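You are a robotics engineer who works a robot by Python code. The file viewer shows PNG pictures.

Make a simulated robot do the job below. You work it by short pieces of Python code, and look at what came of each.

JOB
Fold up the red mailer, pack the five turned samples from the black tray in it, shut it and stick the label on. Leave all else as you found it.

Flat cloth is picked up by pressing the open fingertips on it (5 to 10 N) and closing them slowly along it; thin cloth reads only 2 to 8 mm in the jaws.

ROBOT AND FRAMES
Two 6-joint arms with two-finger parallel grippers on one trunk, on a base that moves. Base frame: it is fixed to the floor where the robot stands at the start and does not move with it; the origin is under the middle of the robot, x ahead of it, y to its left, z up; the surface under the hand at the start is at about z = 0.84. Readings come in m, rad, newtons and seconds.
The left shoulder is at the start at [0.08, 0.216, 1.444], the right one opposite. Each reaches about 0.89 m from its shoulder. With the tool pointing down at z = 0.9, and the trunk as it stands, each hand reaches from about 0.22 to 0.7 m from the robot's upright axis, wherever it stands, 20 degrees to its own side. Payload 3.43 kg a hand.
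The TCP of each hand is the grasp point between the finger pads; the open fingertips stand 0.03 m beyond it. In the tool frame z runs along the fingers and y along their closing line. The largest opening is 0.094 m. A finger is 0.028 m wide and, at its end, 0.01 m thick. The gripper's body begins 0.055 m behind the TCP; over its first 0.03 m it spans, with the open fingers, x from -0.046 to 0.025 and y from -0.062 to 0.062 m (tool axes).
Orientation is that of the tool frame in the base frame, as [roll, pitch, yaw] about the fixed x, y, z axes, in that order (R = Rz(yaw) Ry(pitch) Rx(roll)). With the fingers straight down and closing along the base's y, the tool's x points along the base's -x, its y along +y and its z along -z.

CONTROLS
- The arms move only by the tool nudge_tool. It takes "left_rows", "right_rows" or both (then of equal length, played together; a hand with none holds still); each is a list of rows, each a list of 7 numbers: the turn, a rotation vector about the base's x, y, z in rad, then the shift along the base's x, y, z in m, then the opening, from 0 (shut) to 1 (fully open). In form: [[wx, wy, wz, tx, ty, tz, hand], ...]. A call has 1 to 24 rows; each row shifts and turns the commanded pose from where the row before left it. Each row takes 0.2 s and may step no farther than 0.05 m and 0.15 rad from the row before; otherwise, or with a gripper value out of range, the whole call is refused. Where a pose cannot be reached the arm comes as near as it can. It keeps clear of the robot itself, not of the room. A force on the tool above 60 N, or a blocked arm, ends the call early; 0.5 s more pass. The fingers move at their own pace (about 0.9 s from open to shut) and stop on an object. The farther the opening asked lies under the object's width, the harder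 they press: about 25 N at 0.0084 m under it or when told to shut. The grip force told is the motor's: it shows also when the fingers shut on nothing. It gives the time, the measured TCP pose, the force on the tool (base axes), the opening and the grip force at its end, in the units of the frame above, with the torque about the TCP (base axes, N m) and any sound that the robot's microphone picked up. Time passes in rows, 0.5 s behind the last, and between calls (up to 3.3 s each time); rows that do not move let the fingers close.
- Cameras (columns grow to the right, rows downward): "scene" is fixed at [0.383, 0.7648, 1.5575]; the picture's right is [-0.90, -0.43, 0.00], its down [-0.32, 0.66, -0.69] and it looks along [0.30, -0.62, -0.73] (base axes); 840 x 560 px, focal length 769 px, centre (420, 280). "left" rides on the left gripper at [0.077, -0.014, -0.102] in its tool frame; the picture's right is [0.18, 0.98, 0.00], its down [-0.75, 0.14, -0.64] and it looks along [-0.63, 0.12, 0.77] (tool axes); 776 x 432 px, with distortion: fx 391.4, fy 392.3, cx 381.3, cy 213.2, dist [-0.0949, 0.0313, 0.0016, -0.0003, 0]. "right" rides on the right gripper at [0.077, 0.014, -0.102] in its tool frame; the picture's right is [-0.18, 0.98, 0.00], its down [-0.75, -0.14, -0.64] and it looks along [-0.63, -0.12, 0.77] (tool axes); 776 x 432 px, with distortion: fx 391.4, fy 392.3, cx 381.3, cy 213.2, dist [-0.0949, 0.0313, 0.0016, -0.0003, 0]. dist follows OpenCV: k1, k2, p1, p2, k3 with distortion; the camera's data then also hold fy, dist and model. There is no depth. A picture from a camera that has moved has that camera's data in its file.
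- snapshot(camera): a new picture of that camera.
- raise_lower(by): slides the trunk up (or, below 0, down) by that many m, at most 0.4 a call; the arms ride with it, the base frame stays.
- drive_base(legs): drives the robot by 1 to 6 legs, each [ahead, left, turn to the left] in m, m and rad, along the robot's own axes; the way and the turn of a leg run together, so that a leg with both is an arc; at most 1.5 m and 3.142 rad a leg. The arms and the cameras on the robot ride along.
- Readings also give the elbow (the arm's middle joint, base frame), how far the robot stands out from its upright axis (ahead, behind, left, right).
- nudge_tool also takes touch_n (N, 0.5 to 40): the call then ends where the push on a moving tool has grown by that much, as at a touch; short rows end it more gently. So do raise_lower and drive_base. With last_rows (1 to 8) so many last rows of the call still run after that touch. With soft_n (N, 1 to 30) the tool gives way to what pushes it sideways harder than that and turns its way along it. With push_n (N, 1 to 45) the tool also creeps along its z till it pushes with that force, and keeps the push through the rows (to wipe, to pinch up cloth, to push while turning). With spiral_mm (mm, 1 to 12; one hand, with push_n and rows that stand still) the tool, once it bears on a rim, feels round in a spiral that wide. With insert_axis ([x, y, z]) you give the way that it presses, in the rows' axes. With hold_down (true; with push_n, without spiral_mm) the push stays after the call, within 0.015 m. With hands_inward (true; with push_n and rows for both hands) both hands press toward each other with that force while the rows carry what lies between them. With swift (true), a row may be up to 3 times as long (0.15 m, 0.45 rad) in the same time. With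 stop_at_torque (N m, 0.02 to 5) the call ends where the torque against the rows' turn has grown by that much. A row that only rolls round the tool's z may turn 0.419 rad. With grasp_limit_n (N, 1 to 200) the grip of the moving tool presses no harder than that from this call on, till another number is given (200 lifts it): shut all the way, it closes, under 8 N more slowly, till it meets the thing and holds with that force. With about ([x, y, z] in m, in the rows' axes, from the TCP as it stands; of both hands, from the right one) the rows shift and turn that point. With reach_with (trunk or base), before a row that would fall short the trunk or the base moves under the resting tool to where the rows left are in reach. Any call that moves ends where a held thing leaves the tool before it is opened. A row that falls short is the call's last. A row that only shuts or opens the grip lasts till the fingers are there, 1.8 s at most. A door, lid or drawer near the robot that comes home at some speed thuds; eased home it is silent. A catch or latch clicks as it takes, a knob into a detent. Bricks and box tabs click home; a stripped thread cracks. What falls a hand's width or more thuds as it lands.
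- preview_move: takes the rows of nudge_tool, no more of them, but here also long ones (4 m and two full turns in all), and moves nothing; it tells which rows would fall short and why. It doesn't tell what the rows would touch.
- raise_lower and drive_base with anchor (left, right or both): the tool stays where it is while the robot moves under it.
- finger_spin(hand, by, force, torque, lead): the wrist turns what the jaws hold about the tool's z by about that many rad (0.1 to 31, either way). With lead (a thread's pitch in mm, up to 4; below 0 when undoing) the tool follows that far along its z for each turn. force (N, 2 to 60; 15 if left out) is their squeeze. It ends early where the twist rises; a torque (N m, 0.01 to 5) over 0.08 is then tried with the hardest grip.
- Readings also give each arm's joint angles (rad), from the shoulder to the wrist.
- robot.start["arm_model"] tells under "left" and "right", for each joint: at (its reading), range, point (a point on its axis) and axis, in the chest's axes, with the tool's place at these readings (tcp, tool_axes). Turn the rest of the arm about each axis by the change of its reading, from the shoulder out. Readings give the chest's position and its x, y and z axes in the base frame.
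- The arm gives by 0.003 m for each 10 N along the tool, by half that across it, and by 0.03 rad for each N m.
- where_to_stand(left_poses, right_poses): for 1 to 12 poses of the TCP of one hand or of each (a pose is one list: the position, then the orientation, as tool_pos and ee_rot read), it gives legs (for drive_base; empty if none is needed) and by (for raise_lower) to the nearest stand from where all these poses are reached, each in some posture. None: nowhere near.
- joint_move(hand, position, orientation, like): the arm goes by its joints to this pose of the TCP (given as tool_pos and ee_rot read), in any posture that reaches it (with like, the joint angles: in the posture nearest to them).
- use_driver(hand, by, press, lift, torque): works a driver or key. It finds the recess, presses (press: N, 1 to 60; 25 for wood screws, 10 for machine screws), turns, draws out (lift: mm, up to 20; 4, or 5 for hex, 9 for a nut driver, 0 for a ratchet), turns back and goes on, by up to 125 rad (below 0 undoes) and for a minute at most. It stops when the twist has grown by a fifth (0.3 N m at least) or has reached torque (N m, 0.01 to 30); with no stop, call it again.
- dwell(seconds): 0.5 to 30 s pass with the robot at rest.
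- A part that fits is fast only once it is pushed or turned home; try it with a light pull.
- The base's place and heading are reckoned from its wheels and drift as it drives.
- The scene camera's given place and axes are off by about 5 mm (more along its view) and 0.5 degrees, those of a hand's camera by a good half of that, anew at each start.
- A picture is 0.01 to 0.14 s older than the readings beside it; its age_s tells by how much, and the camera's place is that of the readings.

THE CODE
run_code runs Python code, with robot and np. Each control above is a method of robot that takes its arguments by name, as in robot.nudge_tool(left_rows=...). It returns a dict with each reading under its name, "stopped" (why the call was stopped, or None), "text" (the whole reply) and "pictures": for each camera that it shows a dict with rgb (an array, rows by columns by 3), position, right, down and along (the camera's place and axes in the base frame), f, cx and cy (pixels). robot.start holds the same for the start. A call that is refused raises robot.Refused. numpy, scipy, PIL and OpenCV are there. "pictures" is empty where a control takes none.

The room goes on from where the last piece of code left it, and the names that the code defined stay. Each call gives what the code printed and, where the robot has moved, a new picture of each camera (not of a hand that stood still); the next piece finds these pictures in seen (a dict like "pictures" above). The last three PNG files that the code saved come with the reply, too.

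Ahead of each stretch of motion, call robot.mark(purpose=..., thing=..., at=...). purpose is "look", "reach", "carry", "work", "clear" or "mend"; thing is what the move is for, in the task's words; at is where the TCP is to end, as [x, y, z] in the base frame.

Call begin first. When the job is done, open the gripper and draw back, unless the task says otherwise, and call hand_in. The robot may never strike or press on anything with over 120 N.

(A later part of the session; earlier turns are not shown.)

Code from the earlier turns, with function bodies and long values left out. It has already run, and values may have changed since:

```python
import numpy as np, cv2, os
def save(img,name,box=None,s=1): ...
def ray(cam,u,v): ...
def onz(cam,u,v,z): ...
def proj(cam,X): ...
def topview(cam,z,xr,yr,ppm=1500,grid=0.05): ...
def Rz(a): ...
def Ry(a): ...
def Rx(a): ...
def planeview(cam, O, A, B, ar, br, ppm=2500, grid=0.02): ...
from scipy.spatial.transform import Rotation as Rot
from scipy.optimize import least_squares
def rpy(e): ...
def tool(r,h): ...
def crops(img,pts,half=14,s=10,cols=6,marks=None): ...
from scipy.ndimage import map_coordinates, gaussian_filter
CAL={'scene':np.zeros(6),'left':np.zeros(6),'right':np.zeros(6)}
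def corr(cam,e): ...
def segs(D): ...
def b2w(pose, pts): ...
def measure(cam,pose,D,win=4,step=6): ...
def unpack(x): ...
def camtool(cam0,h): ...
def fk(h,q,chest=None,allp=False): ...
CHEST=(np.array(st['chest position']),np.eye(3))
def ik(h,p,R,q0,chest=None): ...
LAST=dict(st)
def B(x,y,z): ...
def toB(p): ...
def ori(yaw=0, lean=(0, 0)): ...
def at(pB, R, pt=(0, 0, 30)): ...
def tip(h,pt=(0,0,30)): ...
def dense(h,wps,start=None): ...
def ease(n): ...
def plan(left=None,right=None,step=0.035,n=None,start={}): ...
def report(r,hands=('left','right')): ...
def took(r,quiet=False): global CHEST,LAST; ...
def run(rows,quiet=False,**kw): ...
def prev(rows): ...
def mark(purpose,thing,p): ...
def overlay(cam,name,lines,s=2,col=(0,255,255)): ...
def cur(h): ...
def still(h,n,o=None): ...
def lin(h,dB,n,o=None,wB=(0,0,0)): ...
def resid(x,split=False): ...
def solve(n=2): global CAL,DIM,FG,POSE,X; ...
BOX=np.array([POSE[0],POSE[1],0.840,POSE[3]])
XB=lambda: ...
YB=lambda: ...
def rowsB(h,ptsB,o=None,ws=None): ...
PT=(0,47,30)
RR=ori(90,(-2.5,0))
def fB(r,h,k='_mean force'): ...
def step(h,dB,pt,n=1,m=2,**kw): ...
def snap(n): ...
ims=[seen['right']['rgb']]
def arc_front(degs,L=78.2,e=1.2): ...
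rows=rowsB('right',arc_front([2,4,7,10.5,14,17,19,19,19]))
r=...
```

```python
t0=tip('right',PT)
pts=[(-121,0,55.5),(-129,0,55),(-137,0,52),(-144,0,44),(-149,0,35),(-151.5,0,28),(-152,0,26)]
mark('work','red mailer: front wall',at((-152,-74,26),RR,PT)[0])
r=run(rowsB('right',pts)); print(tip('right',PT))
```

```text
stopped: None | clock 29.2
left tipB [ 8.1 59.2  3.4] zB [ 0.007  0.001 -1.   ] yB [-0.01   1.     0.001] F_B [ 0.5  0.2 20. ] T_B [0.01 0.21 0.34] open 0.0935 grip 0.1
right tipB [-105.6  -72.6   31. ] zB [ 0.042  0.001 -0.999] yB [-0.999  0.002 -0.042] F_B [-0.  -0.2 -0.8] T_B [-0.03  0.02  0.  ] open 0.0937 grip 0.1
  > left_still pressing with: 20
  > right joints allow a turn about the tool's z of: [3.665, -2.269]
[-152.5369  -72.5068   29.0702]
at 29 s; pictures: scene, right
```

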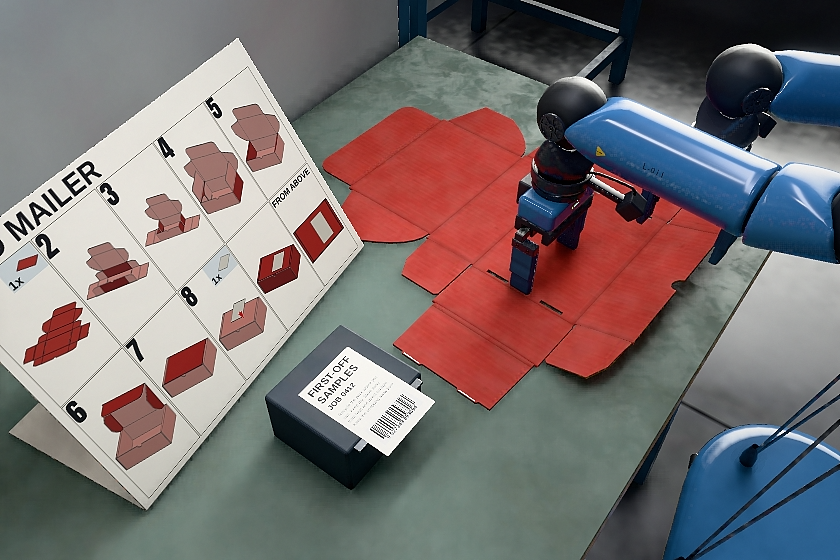

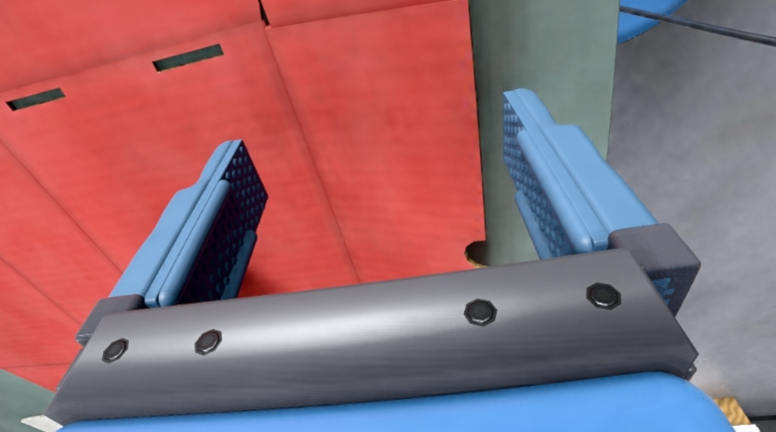

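```python
TH=3.0
def mir(poly,sx=1,sy=1): return [(x*sx,y*sy) for x,y in poly]
ear=[(80,114.7),(80,183.5),(84,187.3),(137,187.3),(149.5,163.5),(152.5,114.7)]
wing=[(157,106.5),(158,117),(165,132),(180,148),(198,161.5),(222,174.8),(273,174.8),(297,106.5)]
PAN={'base':(None,None,None,[(76.7,118),(76.7,-118),(-76.7,-118),(-76.7,118)]),
 'front':('base',(-76.7,0),(-1,0),[(-76.7,116.2),(-154.9,116.2),(-154.9,11),(-147,8),(-144,0),(-147,-8),(-154.9,-11),(-154.9,-116.2),(-76.7,-116.2)]),
 'back':('base',(76.7,0),(1,0),[(76.7,116.2),(154.7,116.2),(154.7,-116.2),(76.7,-116.2)]),
 'lid':('back',(154.7,0),(1,0),[(154.7,106.5),(304.2,106.5),(304.2,-106.5),(154.7,-106.5)]),
 'tuck':('lid',(304.2,0),(1,0),[(304.2,102.2),(357,102.2),(370,97),(375.3,84),(375.3,-84),(370,-97),(357,-102.2),(304.2,-102.2)])}
for n,s in(('L',1),('R',-1)):
    PAN['fe'+n]=('front',(0,114.7*s),(0,s),mir(ear,-1,s)); PAN['be'+n]=('back',(0,114.7*s),(0,s),mir(ear,1,s))
    PAN['w'+n]=('lid',(0,106.5*s),(0,s),mir(wing,1,s))
    PAN['o'+n]=('base',(0,118*s),(0,s),mir([(78,118),(78,196.1),(-78,196.1),(-78,118)],1,s))
    PAN['s'+n]=('o'+n,(0,196.1*s),(0,s),mir([(73.8,196.1),(73.8,202.6),(-73.8,202.6),(-73.8,196.1)],1,s))
    PAN['i'+n]=('s'+n,(0,202.6*s),(0,s),mir([(73.7,202.6),(70.5,279.1),(-70.5,279.1),(-73.7,202.6)],1,s))
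ANG={k:0. for k in PAN if k!='base'}
def frames(A):
    F={'base':(np.eye(3),np.zeros(3))}
    for k,(par,h,d,poly) in PAN.items():
        if par is None: continue
        ax=np.cross([*d,0],[0,0,1.]); Rr=Rot.from_rotvec(ax*np.radians(A[k])).as_matrix(); hp=np.array([*h,TH/2])
        Rp,tp=F[par]; F[k]=(Rp@Rr,Rp@(hp-Rr@hp)+tp)
    return F
def pp(k,pts,A=None,F=None):
    F=F or frames(A or ANG); return np.atleast_2d(np.array(pts,float))@F[k][0].T+F[k][1]
def wire(A=None,box=None,zs=(TH,0)):
    F=frames(A or ANG); box=BOX if box is None else box; L=[]
    for k,v in PAN.items():
        for z in zs:
            w=b2w(box,pp(k,[(x,y,z) for x,y in v[3]],F=F)); L+=[(w[i],w[(i+1)%len(w)]) for i in range(len(w))]
    return L
def hidden(F,pts,eye,skip):
    hid=np.zeros(len(pts),bool)
    for k,v in PAN.items():
        Rk,tk=F[k]; e=(eye-tk)@Rk; q=(pts-tk)@Rk
        with np.errstate(all='ignore'): t=(TH/2-e[2])/(q[:,2]-e[2])
        hit=e+(q-e)*t[:,None]; far=(1-t)*np.linalg.norm(q-e,axis=1)
        poly=np.array(v[3],np.float32)
        for i in np.where((t>0)&(far>6))[0]:
            if skip[i]!=k and cv2.pointPolygonTest(poly,(float(hit[i,0]),float(hit[i,1])),False)>0: hid[i]=True
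    return hid
def edge_obs(cam,A,box,win,step=5):
    img=cam['rgb'].astype(float); Rr,G,Bl=[gaussian_filter(img[...,i],0.6) for i in range(3)]
    red=(Rr-G)/(Rr+G+30); Hh,W=red.shape; F=frames(A); eye=(cam['position']-box[:3])@Rz(box[3])*1000
    C=[]
    for k,v in PAN.items():
        poly=np.array(v[3],float); z=TH if ((eye-F[k][1])@F[k][0])[2]>TH/2 else 0; cen=poly.mean(0)
        for i in range(len(poly)):
            p,q=poly[i],poly[(i+1)%len(poly)]; l=np.linalg.norm(q-p)
            if l<12: continue
            d=(q-p)/l; n=np.array([d[1],-d[0]]); n*=np.sign(n@(p-cen))
            for s_ in np.arange(4,l-3.9,step): C.append((k,np.r_[p+d*s_,z],np.r_[d,0],np.r_[n,0]))
    M=np.array([pp(k,m,F=F)[0] for k,m,d,n in C]); hid=hidden(F,M,eye,[c[0] for c in C])
    U=proj(cam,b2w(box,M)); T=proj(cam,b2w(box,[pp(k,m+d,F=F)[0] for k,m,d,n in C]))-U; N=proj(cam,b2w(box,[pp(k,m+n,F=F)[0] for k,m,d,n in C]))-U
    ts=np.arange(-win-2,win+2.01,0.25); out=[]
    for i,(k,m,d,n) in enumerate(C):
        if hid[i] or not(8<U[i,0]<W-8 and 8<U[i,1]<Hh-8): continue
        tg=T[i]/np.linalg.norm(T[i]); nr=np.array([-tg[1],tg[0]]); nr*=np.sign(nr@N[i])
        def prof(I): return np.mean([map_coordinates(I,(U[i][None]+j*tg+ts[:,None]*nr)[:,::-1].T,order=1) for j in(-1,0,1)],0)
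        pr=prof(red)
        if pr[:4].mean()<0.22 or pr[-3:].mean()>0.05: continue
        g,b=prof(G)[-3:].mean(),prof(Bl)[-3:].mean()
        if b>g+6 or g<28: continue   # robot, not table
        pr=prof(Rr-G); lv=pr[:4].mean()*.5; j=np.argmax(pr<lv)
        if j==0: continue
        x=ts[j-1]+0.25*(pr[j-1]-lv)/(pr[j-1]-pr[j]); out.append((k,m,U[i]+x*nr,nr))
    return out
def fit(cams,free,pose=True,wins=(10,5,3),pts=[],commit=True,tie={}):
    global BOX
    A=dict(ANG); box=BOX.copy(); cs=[(n,corr(c,CAL[n])) for n,c in cams]
    for win in wins:
        O=[edge_obs(c,A,box,win if n=='scene' else win*2) if win else [] for n,c in cs]
        def un(x):
            a=dict(A); a.update(zip(free,x[3:])); b=box+np.array([x[0]/1000,x[1]/1000,0,x[2]/200])*pose
            for k,f in tie.items(): a[k]=f(a)
            return a,b
        def f(x):
            a,b=un(x); F=frames(a); r=[]
            for (n,c),o in zip(cs,O):
                if not o: continue
                uv=proj(c,b2w(b,[F[k][0]@m+F[k][1] for k,m,_,_ in o]))
                r.append(((uv-np.array([q[2] for q in o]))*np.array([q[3] for q in o])).sum(1)/(0.6 if n=='scene' else 2.5))
            for ci,k,m,uv in pts: r.append((proj(cs[ci][1],b2w(b,pp(k,m,F=F)))[0]-uv)/(0.3 if cs[ci][0]=='scene' else 1.))
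            r.append(x[:3]/20); r.append((x[3:]-np.array([ANG[k] for k in free]))/20)
            return np.concatenate(r)
        s=least_squares(f,np.r_[0,0,0,[A[k] for k in free]],loss='soft_l1'); A,box=un(s.x)
    from collections import Counter
    print('obs',[dict(Counter(q[0] for q in o)) for o in O],'rms',np.sqrt(np.mean(s.fun**2)).round(2))
    print('box moved',toB(box[:3]).round(1),np.degrees(box[3]-BOX[3]).round(2),{k:round(float(A[k]),1) for k in free})
    if commit: ANG.update(A); BOX=box
    return A,box
def show(n,cam=None,name='a.png',box=None,s=2,zs=(TH/2,)):
    im=overlay(cam or seen[n],n,wire(zs=zs),s)
    if box: im=im[box[1]*s:box[3]*s,box[0]*s:box[2]*s]
    save(im,name)
ANG['front']=15
fit([('scene',seen['scene']),('right',seen['right'])],['front'])
show('scene',box=(300,80,780,440),s=3); show('right',name='b.png'); print(tip('right',PT))
```

```text
obs [{'base': 12, 'front': 21, 'back': 3, 'lid': 3, 'tuck': 59, 'feL': 9, 'beL': 21, 'wL': 21, 'oL': 3, 'iL': 55, 'beR': 3, 'wR': 33}, {'front': 20, 'wL': 9}] rms 1.17
box moved [4.2 0.2 0. ] 1.41 {'front': 17.6}
[-158.463   -68.8061   29.0702]
at 29 s; pictures: a.png, b.png
```

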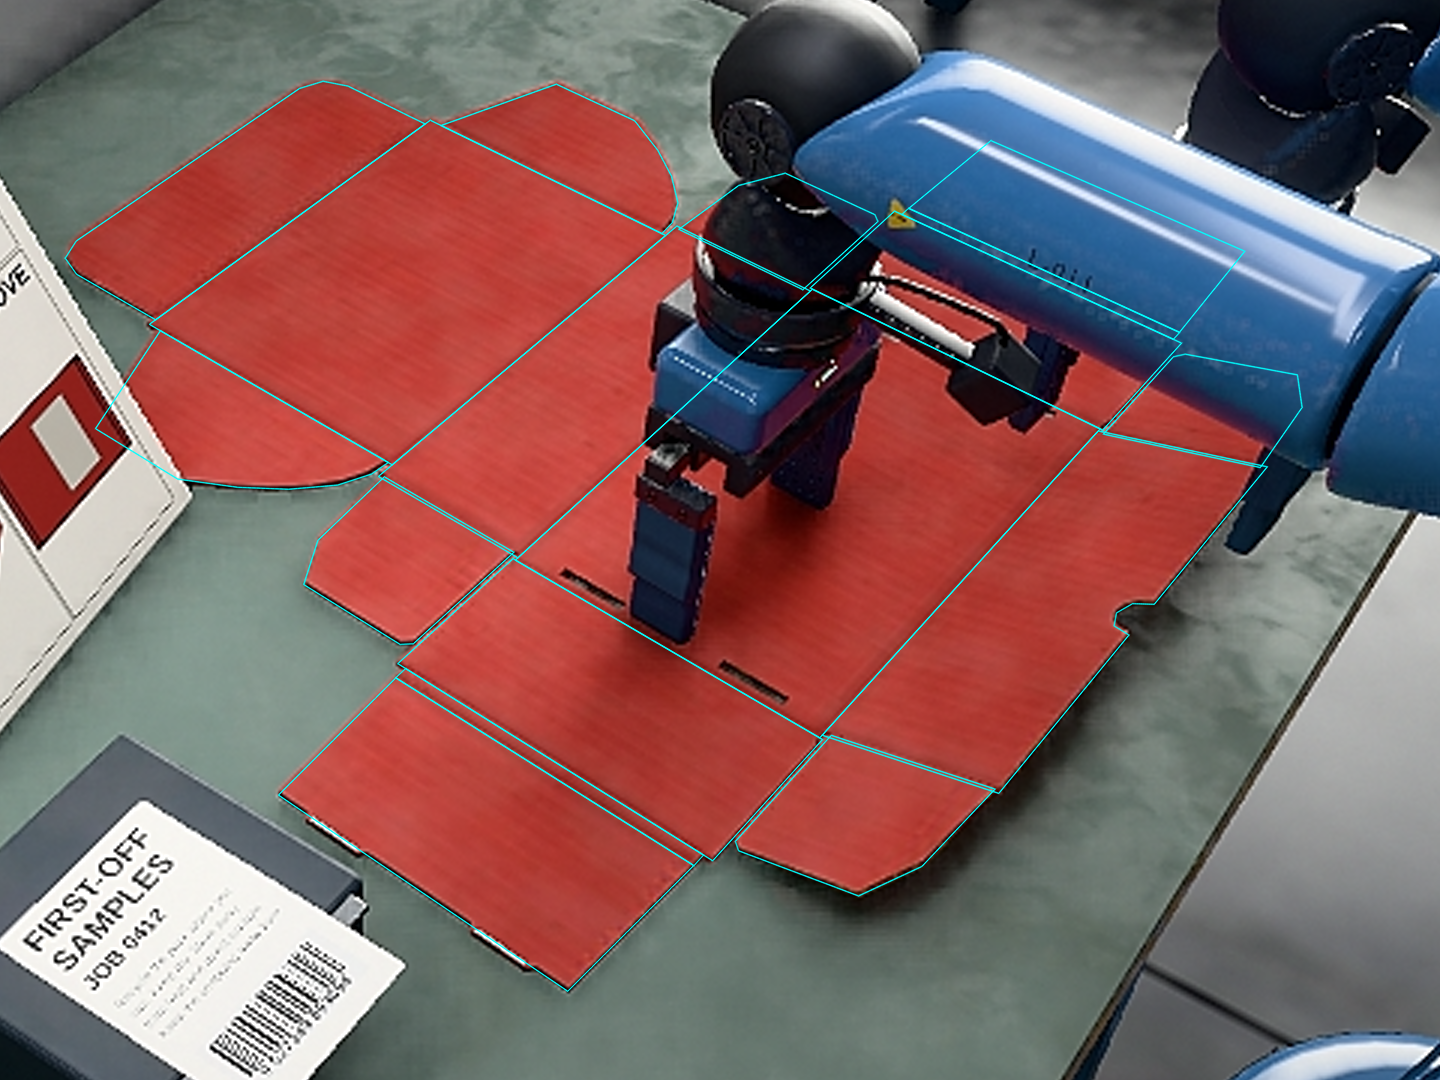

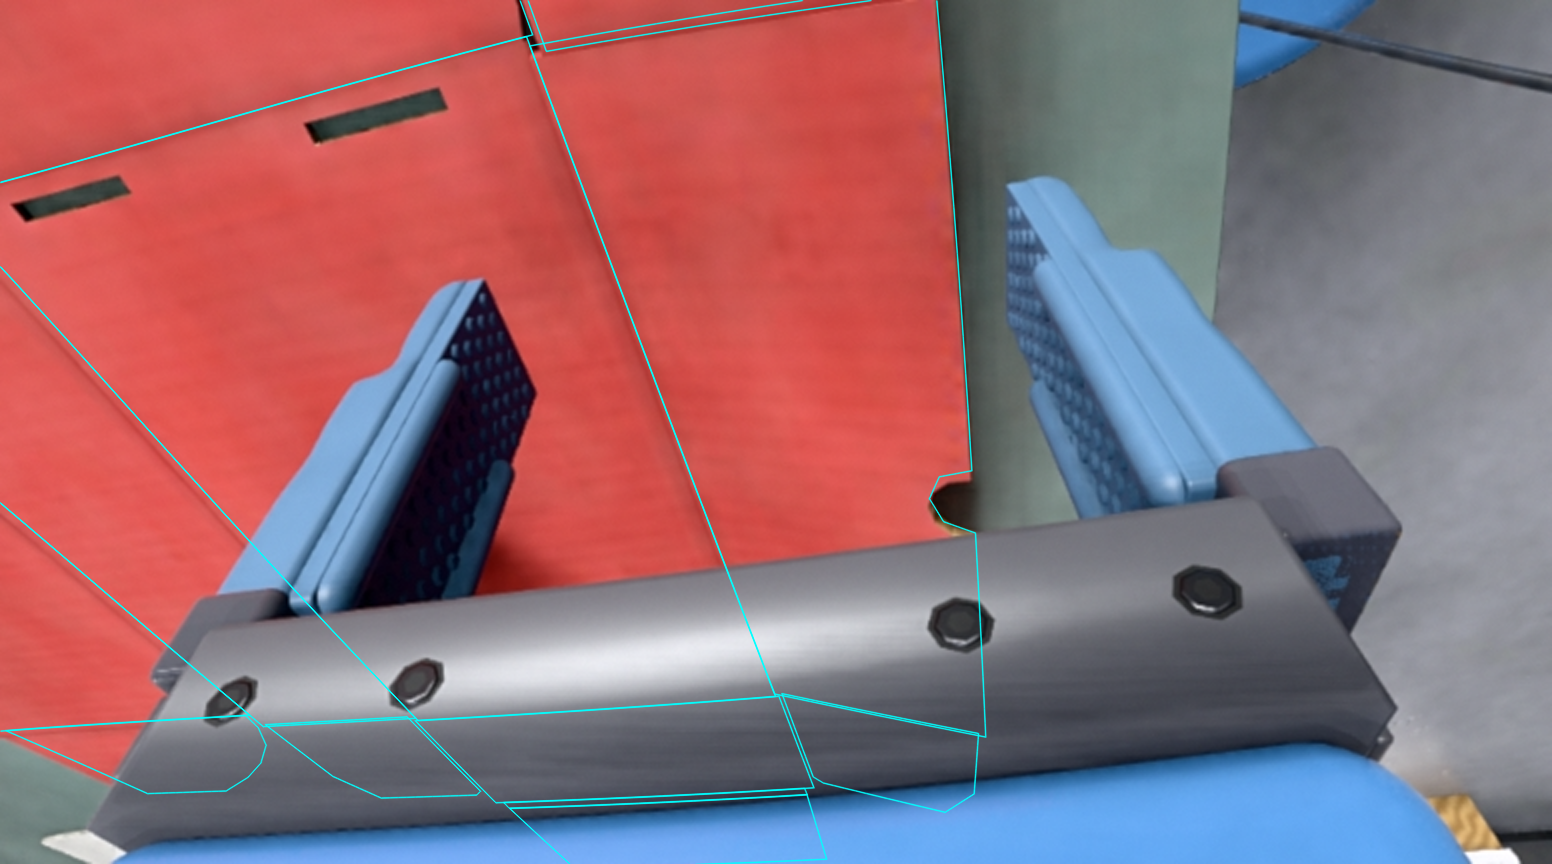

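```python
def front_tip(a,d=12,pre=4,rr=None):
    a_=np.radians(a)
    if a<=90: return np.array([-76.7-78.2*np.cos(a_)-1.5*np.sin(a_)+pre,-78,1.5+78.2*np.sin(a_)-1.5*np.cos(a_)-d])
    r_=rr or 78.2-d
    return np.array([-76.7-r_*np.cos(a_)-1.5*np.sin(a_)+pre,-78,1.5+r_*np.sin(a_)-1.5*np.cos(a_)])
t0=tip('right',PT)
pts=[t0,(-158,-72,20),(-155.5,-76,13),front_tip(17.6,pre=1),front_tip(18,pre=4)]+[front_tip(a) for a in(22,28,36,45,54,63,72,81,90,90,90)]
mark('work','red mailer: front wall',at(front_tip(122),RR,PT)[0])
r=run(rowsB('right',pts),quiet=True); print(tip('right',PT),fB(r,'right'),r['stopped'])
if fB(r,'right')[0]<-1.5:
    r=run(rowsB('right',[front_tip(a) for a in(90,96,104,112,118,122,122,122)]),quiet=True); print(tip('right',PT),fB(r,'right'),r['stopped'])
    c1=[('scene',snap('scene')),('right',snap('right'))]
    r=run(rowsB('right',[front_tip(122),front_tip(116,pre=2),front_tip(106,pre=0),front_tip(94,pre=-2),(-90,-78,66),(-96,-78,64),(-96,-78,64),(-96,-78,64)]),quiet=True); print(tip('right',PT),fB(r,'right'),r['stopped'])
    save(c1[0][1]['rgb'],'a.png',(400,100,780,440),2.5)
```

```text
[-77.2678 -78.5178  66.2796] [-3.    0.04 -1.  ] None
[-41.1999 -78.5428  58.398 ] [-3.45  0.06 -0.11] None
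[-96.6154 -76.3523  62.6077] [-0.97  0.42 -0.5 ] None
at 35 s; pictures: scene, right, a.png
```

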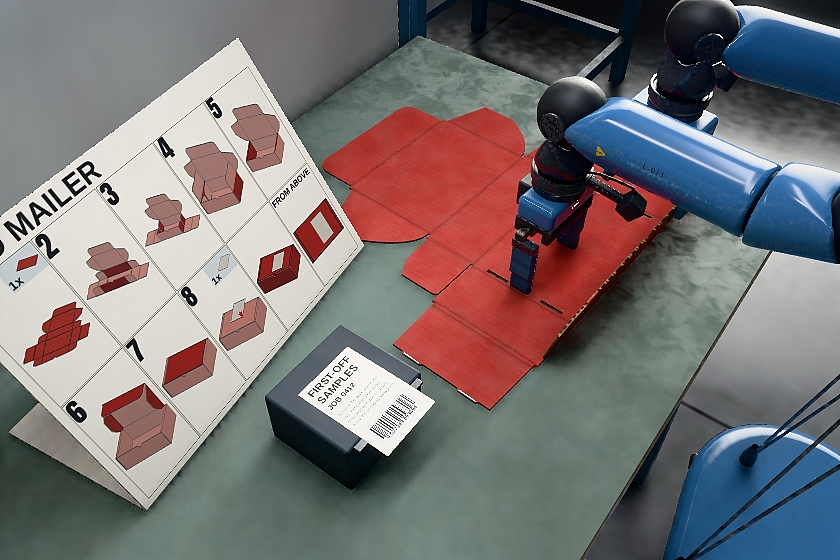

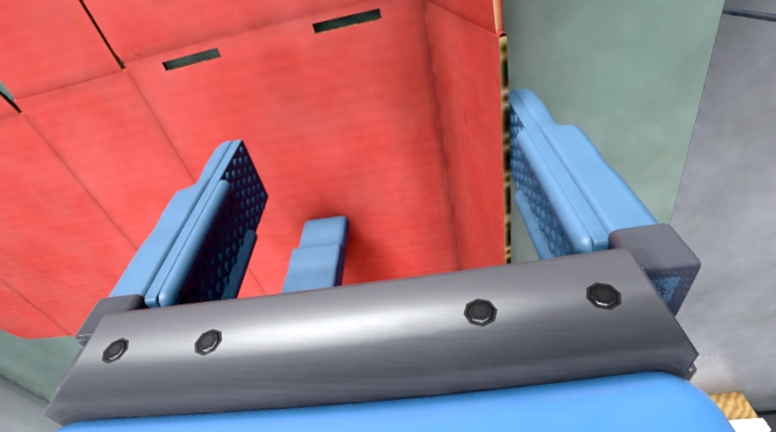

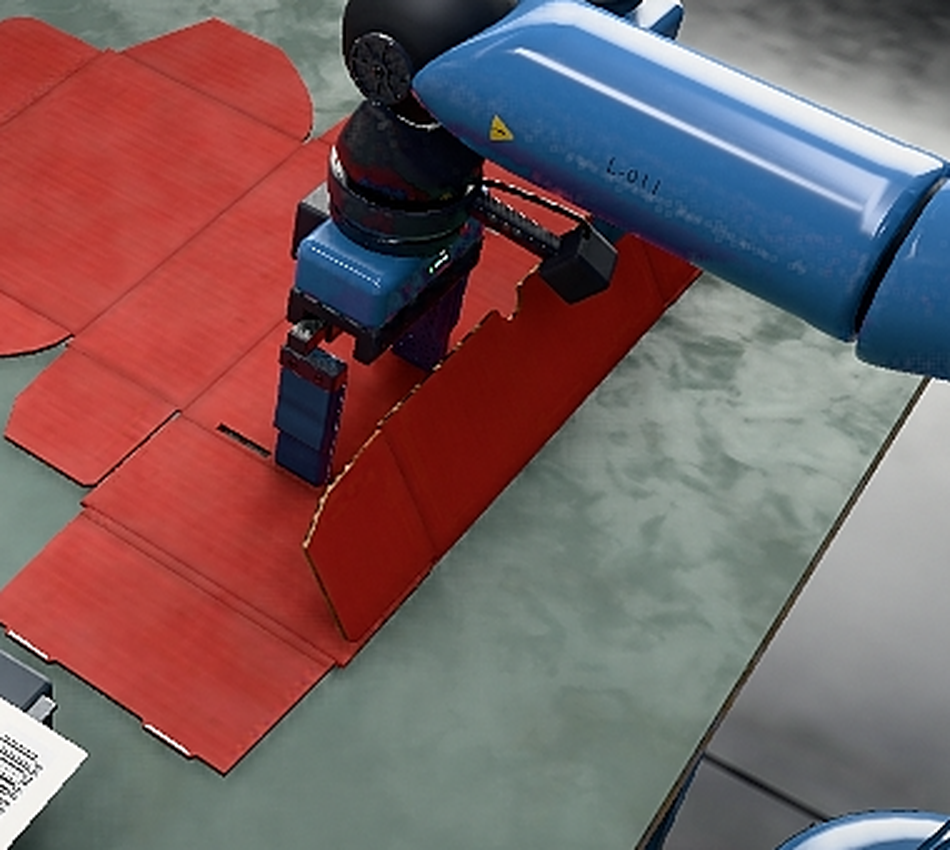

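```python
ANG['front']=122; A1,_=fit(c1,['front'],commit=False)
ANG['front']=77; fit([('scene',seen['scene']),('right',seen['right'])],['front'])
mark('clear','red mailer: front wall',at((-122,-78,52),RR,PT)[0])
r=run(rowsB('right',[(-96,-78,64),(-103,-78,61),(-113,-78,57),(-122,-78,52),(-122,-78,52),(-122,-78,52)]),quiet=True); print(tip('right',PT),fB(r,'right'),r['stopped'])
ANG['front']=68; fit([('scene',snap('scene')),('right',snap('right'))],['front'])
```

```text
obs [{'base': 6, 'front': 52, 'back': 3, 'lid': 3, 'tuck': 59, 'feL': 26, 'beL': 21, 'wL': 20, 'oL': 16, 'iL': 55, 'feR': 7, 'beR': 3, 'wR': 33, 'oR': 7}, {'base': 9, 'tuck': 12, 'beR': 7, 'wR': 5}] rms 1.02
box moved [ 0.7 -0.2  0. ] 0.11 {'front': 72.7}
obs [{'base': 8, 'front': 18, 'back': 3, 'lid': 3, 'tuck': 59, 'feL': 1, 'beL': 21, 'wL': 20, 'oL': 5, 'iL': 55, 'feR': 4, 'beR': 3, 'wR': 33, 'oR': 2}, {'front': 11, 'lid': 2, 'tuck': 12}] rms 1.07
box moved [0. 0. 0.] 0.03 {'front': 75.0}
[-123.0351  -77.6256   50.9834] [-0.2   0.2  -0.11] None
obs [{'base': 10, 'front': 23, 'back': 3, 'lid': 3, 'tuck': 59, 'feL': 2, 'beL': 21, 'wL': 20, 'oL': 4, 'iL': 55, 'beR': 3, 'wR': 33}, {'front': 18, 'lid': 5, 'tuck': 9, 'wL': 3}] rms 1.07
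box moved [ 0.1 -0.   0. ] 0.02 {'front': 60.5}
at 36 s; pictures: scene, right
```

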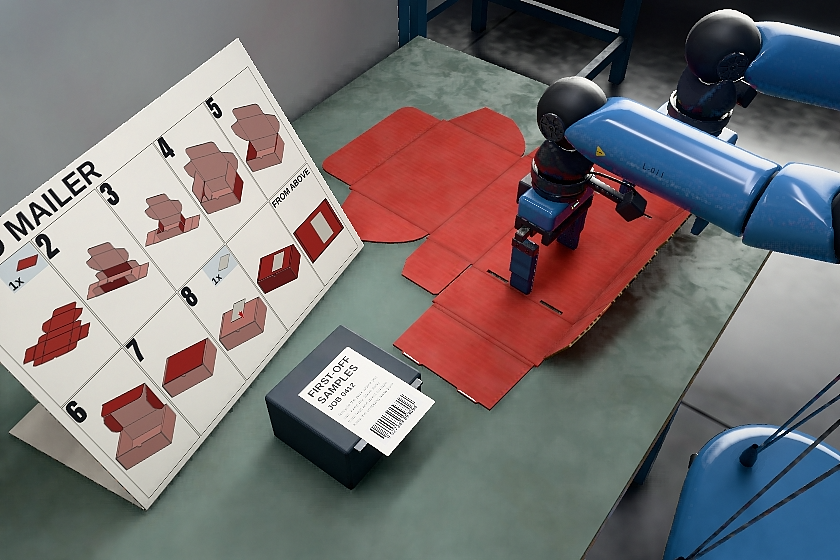

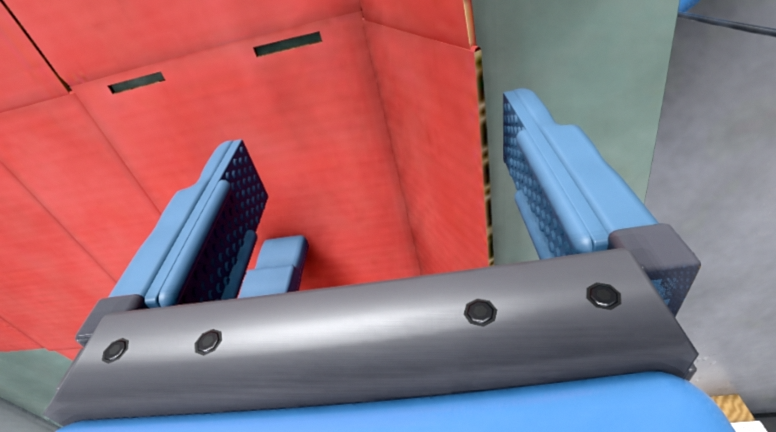

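```python
def RB(R): return Rz(BOX[3]).T@R
def rv(ax,deg): ax=np.array(ax,float); return Rot.from_rotvec(ax/np.linalg.norm(ax)*np.radians(deg)).as_matrix()
PF=(0,-47,30)
nW=np.array([0.943,-0.332,0]); eW=np.array([-0.332,-0.943,0]); HB=np.array([76.7,0,1.5])
def lidpose(a,lean,Y=-140,rad=0,zc=0.6,down=0):
    # fingertip corner on the right wing's far edge; a: back wall angle; lean: hand's top toward the robot; rad: offset along the edge's normal
    C=np.array([297-24*(abs(Y)-106.5)/68.3,Y,zc]); Ra=rv((0,-1,0),a)
    p=HB+Ra@(C+nW*rad-HB)
    R=Rz(BOX[3])@Ra@rv(-eW,a-lean)@RB(ori(70.6))
    return at(p,R,(0,-47,30-down))
BOX_now=BOX.copy()
for slide,dz in((60,0),(80,0),(60,-0.05),(70,-0.03)):
    BOX=BOX_now.copy(); BOX[:3]=B(-slide,0,0); ch=(CHEST[0]+[0,0,dz],CHEST[1]); q=LAST['right_joint angles']; out=[]
    for a,l,rad in((0,-2.5,8),(0,-2.5,0),(20,4,0),(45,14,0),(70,25,0),(90,28,0),(120,22,0),(150,10,0),(172,5,0)):
        p,R=lidpose(a,l,rad=rad); q,e=ik('right',p,R,q,ch); out.append((a,round(e*1000,1),round(q[3],2),round(q[5],2),round(q[4],2)))
    print(slide,dz,[tuple(map(float,o)) for o in out])
BOX=BOX_now.copy()
for a,l in((0,-2.5),(45,14),(70,25),(90,28),(172,5)): print(a,RB(lidpose(a,l)[1]).T.round(2).tolist(),toB(lidpose(a,l)[0]).round())
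print(BOX)
```

```text
60 0 [(0.0, 18.3, 0.22, -1.11, 0.03), (0.0, 14.3, 0.22, -1.12, 0.03), (20.0, 0.0, 1.01, -1.5, 0.06), (45.0, 0.0, 1.62, -1.65, 0.06), (70.0, 0.0, 2.06, -1.61, 0.02), (90.0, 0.0, 2.29, -1.57, 0.02), (120.0, 0.0, 2.44, -1.57, 0.06), (150.0, 0.0, 2.34, -1.63, 0.05), (172.0, 0.0, 2.12, -1.59, -0.01)]
80 0 [(0.0, 6.2, 0.22, -1.14, 0.03), (0.0, 2.4, 0.22, -1.15, 0.03), (20.0, 0.0, 1.13, -1.55, 0.06), (45.0, 0.0, 1.7, -1.67, 0.06), (70.0, 0.0, 2.12, -1.62, 0.01), (90.0, 0.0, 2.34, -1.57, 0.0), (120.0, 0.0, 2.47, -1.55, 0.03), (150.0, 0.0, 2.36, -1.6, 0.03), (172.0, 0.0, 2.14, -1.58, -0.02)]
60 -0.05 [(0.0, 0.0, 0.27, -1.27, 0.03), (0.0, 0.0, 0.48, -1.37, 0.03), (20.0, 0.0, 1.17, -1.66, 0.06), (45.0, 0.0, 1.72, -1.79, 0.06), (70.0, 0.0, 2.15, -1.78, 0.02), (90.0, 0.0, 2.39, -1.75, 0.02), (120.0, 0.0, 2.56, -1.77, 0.06), (150.0, 0.0, 2.47, -1.81, 0.05), (172.0, 0.0, 2.27, -1.75, -0.01)]
70 -0.03 [(0.0, 0.8, 0.22, -1.2, 0.03), (0.0, 1.1, 0.03, -1.11, 0.03), (20.0, 53.7, 0.03, -1.23, 0.07), (45.0, 133.8, 0.03, -1.39, 0.08), (70.0, 220.6, 0.03, -1.53, 0.03), (90.0, 275.7, 0.03, -1.63, 0.03), (120.0, 313.3, 0.03, -1.72, 0.14), (150.0, 286.9, 0.03, -1.68, 0.08), (172.0, 239.6, 0.03, -1.54, -0.03)]
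0 [[-0.33, -0.94, 0.0], [-0.94, 0.33, 0.04], [-0.04, 0.01, -1.0]] [ 242. -125.   33.]
45 [[-0.23, -0.94, -0.23], [-0.94, 0.28, -0.21], [0.26, 0.17, -0.95]] [ 173. -132.  167.]
70 [[-0.11, -0.94, -0.31], [-0.89, 0.23, -0.38], [0.44, 0.23, -0.87]] [  94. -136.  205.]
90 [[-0.0, -0.94, -0.33], [-0.88, 0.16, -0.44], [0.47, 0.29, -0.83]] [  22. -141.  214.]
172 [[0.33, -0.94, -0.05], [-0.94, -0.32, -0.09], [0.07, 0.07, -0.99]] [-176. -157.   57.]
[ 0.5193  0.0212  0.84   -0.2426]
at 36 s; pictures: none, as the robot has not moved
```

```python
BOX=BOX_now.copy(); BOX[:3]=B(-65,0,0)
pT,RT=lidpose(0,-2.5,rad=9); pT=pT+[0,0,0.072]
BOX=BOX_now.copy()
RR=ori(90,(-2.5,0))
w=[at((-122,-84,88),RR,PT),at((-50,-100,98),ori(85),PT),(pT,RT)]
rows=plan(right=w,step=0.04); prev(rows)
mark('reach','red mailer: right wing of the lid',pT)
r=run(rows,quiet=True); print(r['stopped'])
mark('work','red mailer: draw the blank nearer',cur('left')[0]-0.065*XB())
rows=still('left',3); e=ease(8); rows['left_rows']=rows['left_rows']+rowsB('left',[(-65*x,0,0) for x in e])['left_rows']
r=run(rows,push_n=7)
BOX[:3]=B(-65,0,0)
fit([('scene',snap('scene')),('right',snap('right'))],['front'])
print(tip('left'),tip('right',PF))
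```

```text
preview: every row is in reach
None
stopped: None | clock 41.4
left tipB [-60.1  58.1   3.4] zB [ 0.007  0.001 -1.   ] yB [0.028 1.    0.001] F_B [ 3.7 -1.1  7.4] T_B [ 0.05 -0.01 -0.02] open 0.094 grip 0.0
right tipB [ 186.6 -128.5   73.2] zB [-0.046  0.009 -0.999] yB [-0.943  0.329  0.047] F_B [-0.3 -0.3 -0.5] T_B [-0.02 -0.01  0.01] open 0.0937 grip 0.1
  > left joints allow a turn about the tool's z of: [2.967, -2.967]
obs [{'base': 35, 'front': 23, 'tuck': 17, 'feL': 2, 'beL': 7, 'wL': 11, 'oL': 1, 'sL': 1, 'iL': 24, 'feR': 1, 'beR': 2, 'wR': 9}, {'iL': 11, 'wR': 6}] rms 2.12
box moved [17.5 -0.1  0. ] 0.6 {'front': 74.8}
[-11.9948  58.3154   3.394 ] [ 276.9463 -146.8741   70.9667]
at 41 s; pictures: scene, right, left
```

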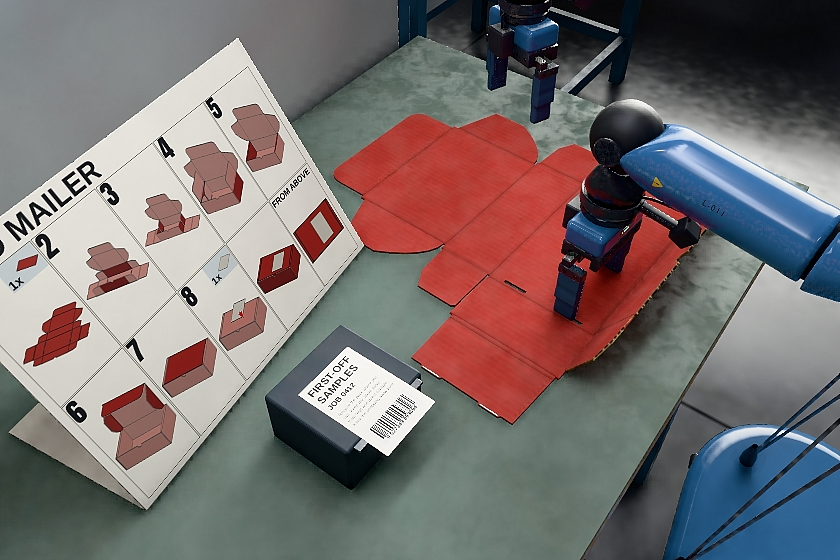

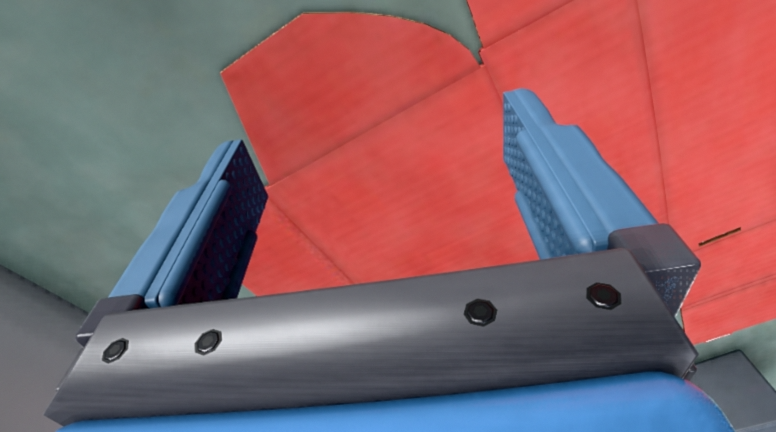

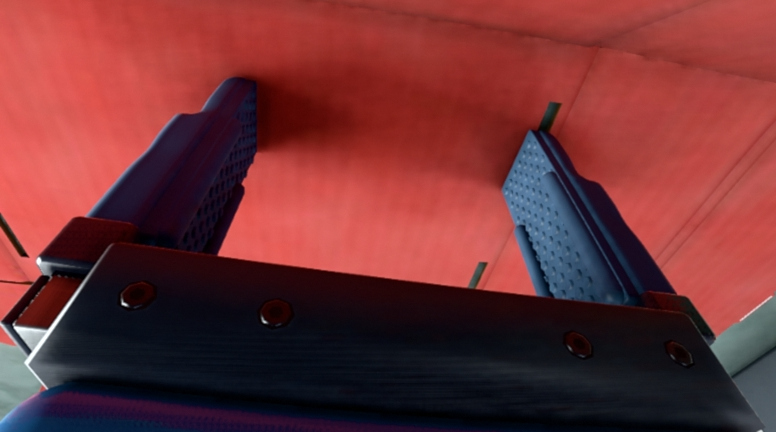

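```python
BOX=BOX_now.copy(); BOX[:3]=B(-24,0,0); ANG['front']=60.5
fit([('scene',seen['scene']),('right',seen['right']),('left',seen['left'])],['front'],wins=(10,6,4,3))
print(tip('left'),tip('right',PF),BOX, (BOX-BOX_now)[:3]@Rz(BOX[3]))
show('scene',box=(300,80,780,440),s=3); show('right',name='b.png')
for dz in(-0.06,-0.09,-0.12,-0.15):
    ch=(CHEST[0]+[0,0,dz],CHEST[1]); q=LAST['right_joint angles']; out=[]
    for a,l,rad in((0,-2.5,8),(0,-2.5,0),(20,5,0),(45,17,0),(70,28,0),(90,28,0),(120,22,0),(150,12,0),(172,8,0)):
        p,R=lidpose(a,l,rad=rad); q,e=ik('right',p,R,LAST['right_joint angles'],ch); out.append((a,round(e*1000,1),round(q[3],2),round(q[5],2)))
    ql,e=ik('left',*cur('left'),LAST['left_joint angles'],ch)
    print(dz,[tuple(map(float,o)) for o in out],'left',ql.round(2),round(e*1000,1))
```

```text
obs [{'base': 10, 'front': 17, 'back': 7, 'lid': 3, 'tuck': 59, 'feL': 2, 'beL': 21, 'wL': 27, 'oL': 4, 'iL': 55, 'feR': 1, 'beR': 20, 'wR': 33}, {'lid': 1, 'tuck': 3, 'iL': 14, 'beR': 4, 'wR': 34}, {'iL': 8}] rms 1.3
box moved [-1.9  0.1  0. ] 0.7 {'front': 59.3}
[-33.4856  58.4608   3.394 ] [ 255.1017 -147.2261   70.9667] [ 0.4941  0.0275  0.84   -0.2303] [-0.0259  0.0004  0.    ]
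-0.06 [(0.0, 17.0, 0.22, -1.21), (0.0, 12.8, 0.22, -1.22), (20.0, 0.0, 1.02, -1.6), (45.0, 0.0, 1.63, -1.73), (70.0, 0.0, 2.08, -1.73), (90.0, 0.0, 2.32, -1.79), (120.0, 0.0, 2.51, -1.84), (150.0, 0.0, 2.46, -1.83), (172.0, 0.0, 2.27, -1.73)] left [-0.3   0.16  0.    1.67 -0.   -1.83  0.03] 0.0
-0.09 [(0.0, 7.8, 0.22, -1.28), (0.0, 3.6, 0.22, -1.3), (20.0, 0.0, 1.09, -1.68), (45.0, 0.0, 1.68, -1.81), (70.0, 0.0, 2.12, -1.82), (90.0, 0.0, 2.37, -1.89), (120.0, 1.0, 2.57, -1.97), (150.0, 0.0, 2.53, -1.95), (172.0, 0.0, 2.35, -1.84)] left [-0.3   0.18  0.    1.75 -0.   -1.92  0.03] 0.0
-0.12 [(0.0, 0.0, 0.3, -1.4), (0.0, 0.0, 0.49, -1.5), (20.0, 0.0, 1.16, -1.76), (45.0, 0.0, 1.72, -1.89), (70.0, 0.0, 2.16, -1.91), (90.0, 0.0, 2.4, -2.0), (120.0, 19.3, 2.57, -2.01), (150.0, 11.7, 2.57, -2.01), (172.0, 0.0, 2.43, -1.95)] left [-0.3   0.2   0.    1.81 -0.   -2.01  0.03] 0.0
-0.15 [(0.0, 0.0, 0.58, -1.59), (0.0, 0.0, 0.66, -1.63), (20.0, 0.0, 1.21, -1.84), (45.0, 0.0, 1.74, -1.96), (70.0, 0.0, 2.18, -2.0), (90.0, 14.6, 2.44, -2.01), (120.0, 40.7, 2.57, -2.01), (150.0, 36.8, 2.57, -2.01), (172.0, 7.6, 2.5, -2.01)] left [-0.3   0.19  0.    1.89 -0.   -2.01  0.03] 17.1
at 41 s; pictures: a.png, b.png
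```

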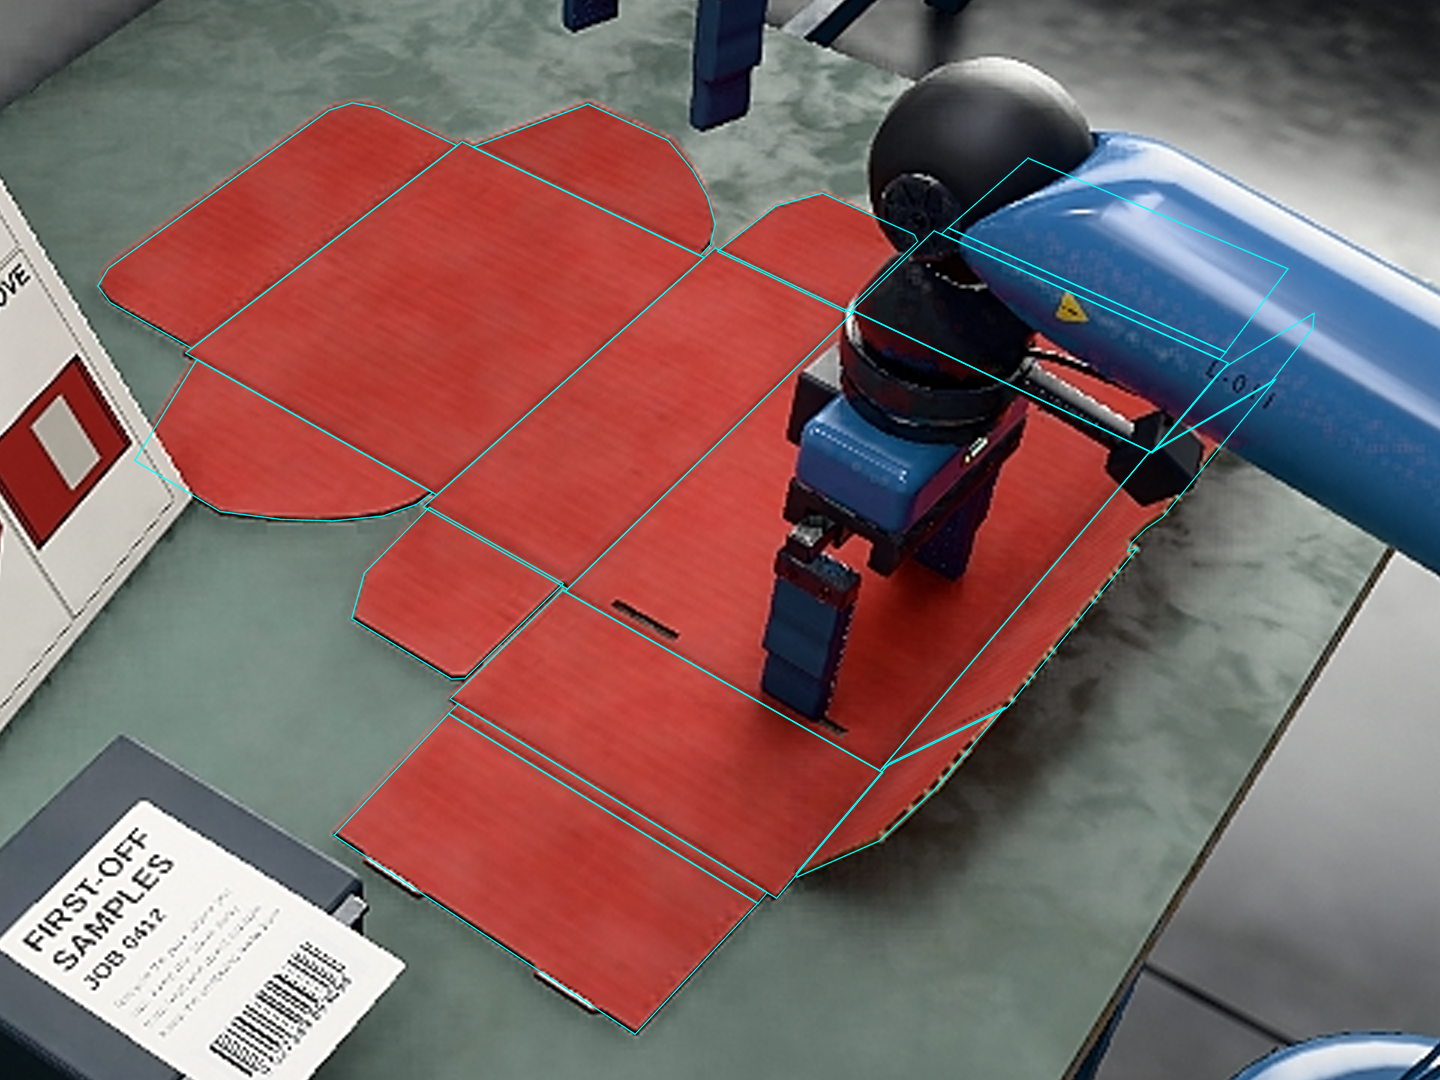

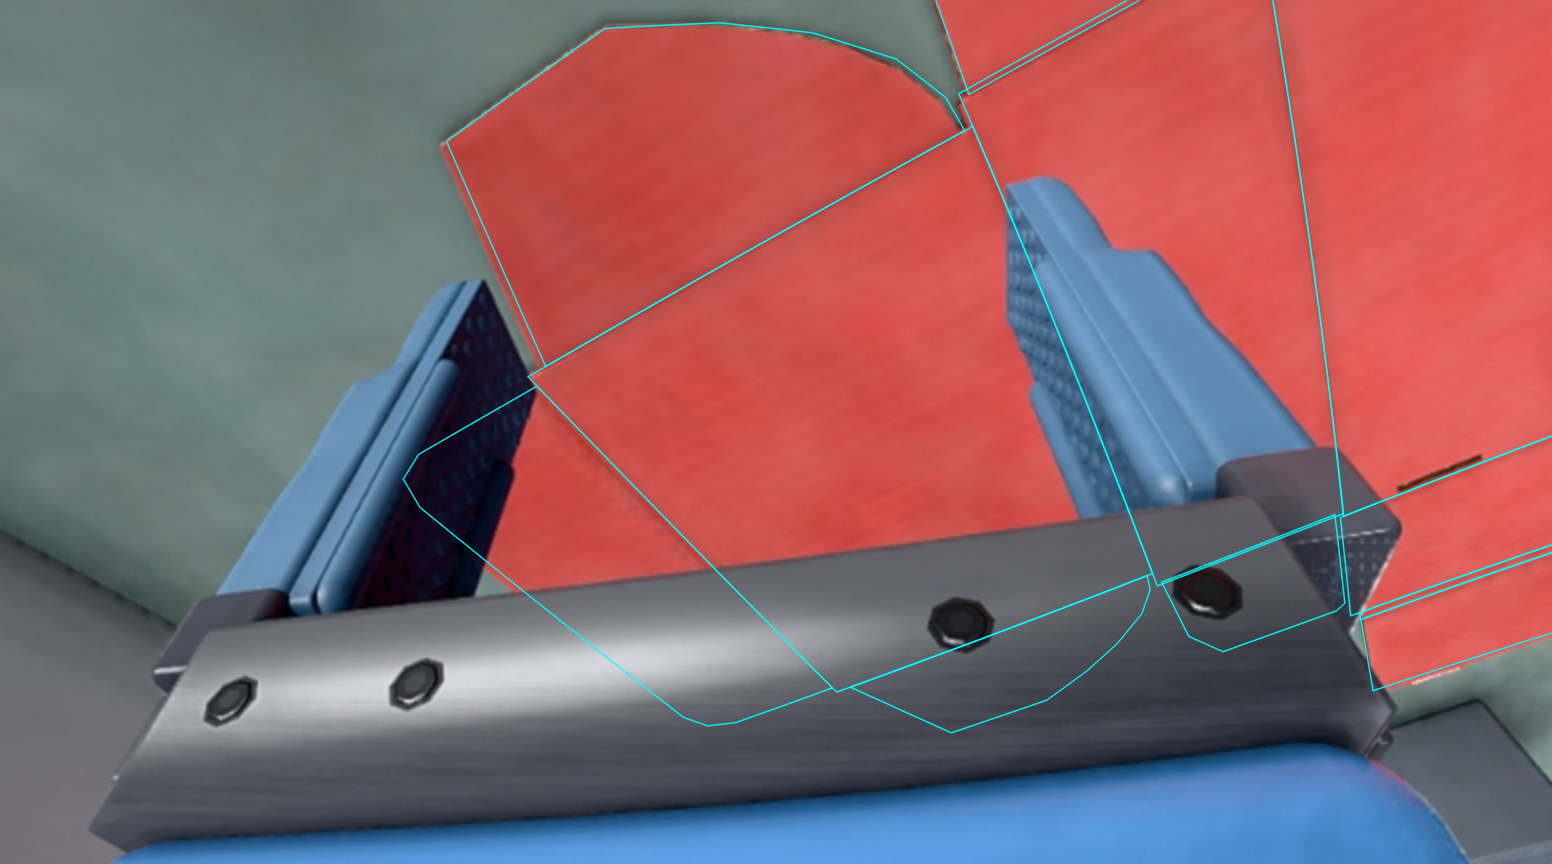

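```python
mark('reach','red mailer: right wing of the lid',cur('right')[0]-[0,0,0.058])
r=took(robot.raise_lower(by=-0.058,anchor='left'))
mark('mend','red mailer: draw the blank nearer',cur('left')[0]-0.041*XB())
rows=still('left',4); rows['left_rows']=rows['left_rows']+rowsB('left',[(-41*x,0,0) for x in ease(8)])['left_rows']
r=run(rows,push_n=22,hold_down=True)
BOX_prev=BOX.copy()
```

```text
stopped: None | clock 42.8
left tipB [-34.5  59.4   2.5] zB [ 0.003 -0.    -1.   ] yB [ 0.04   0.999 -0.   ] F_B [-0.3  0.3  7.5] T_B [0.02 0.1  0.  ] open 0.094 grip 0.1
right tipB [ 209.8 -131.4   15.9] zB [-0.045  0.01  -0.999] yB [-0.939  0.34   0.046] F_B [ 0.2 -0.8 -1.1] T_B [-0.01 -0.    0.01] open 0.0937 grip 0.1
stopped: None | clock 45.5
left tipB [-71.1  57.7   2.9] zB [ 0.015  0.    -1.   ] yB [0.038 0.999 0.001] F_B [ 9.4  0.6 23.1] T_B [-0.02  0.07  0.04] open 0.0937 grip 0.1
right tipB [ 210.1 -131.5   14.5] zB [-0.046  0.01  -0.999] yB [-0.939  0.34   0.046] F_B [ 0.1 -0.2 -0.1] T_B [-0.03 -0.02 -0.02] open 0.0937 grip 0.0
  > left_still pressing with: 22
  > left joints allow a turn about the tool's z of: [2.967, -2.967]
at 46 s; pictures: scene, right, left
```

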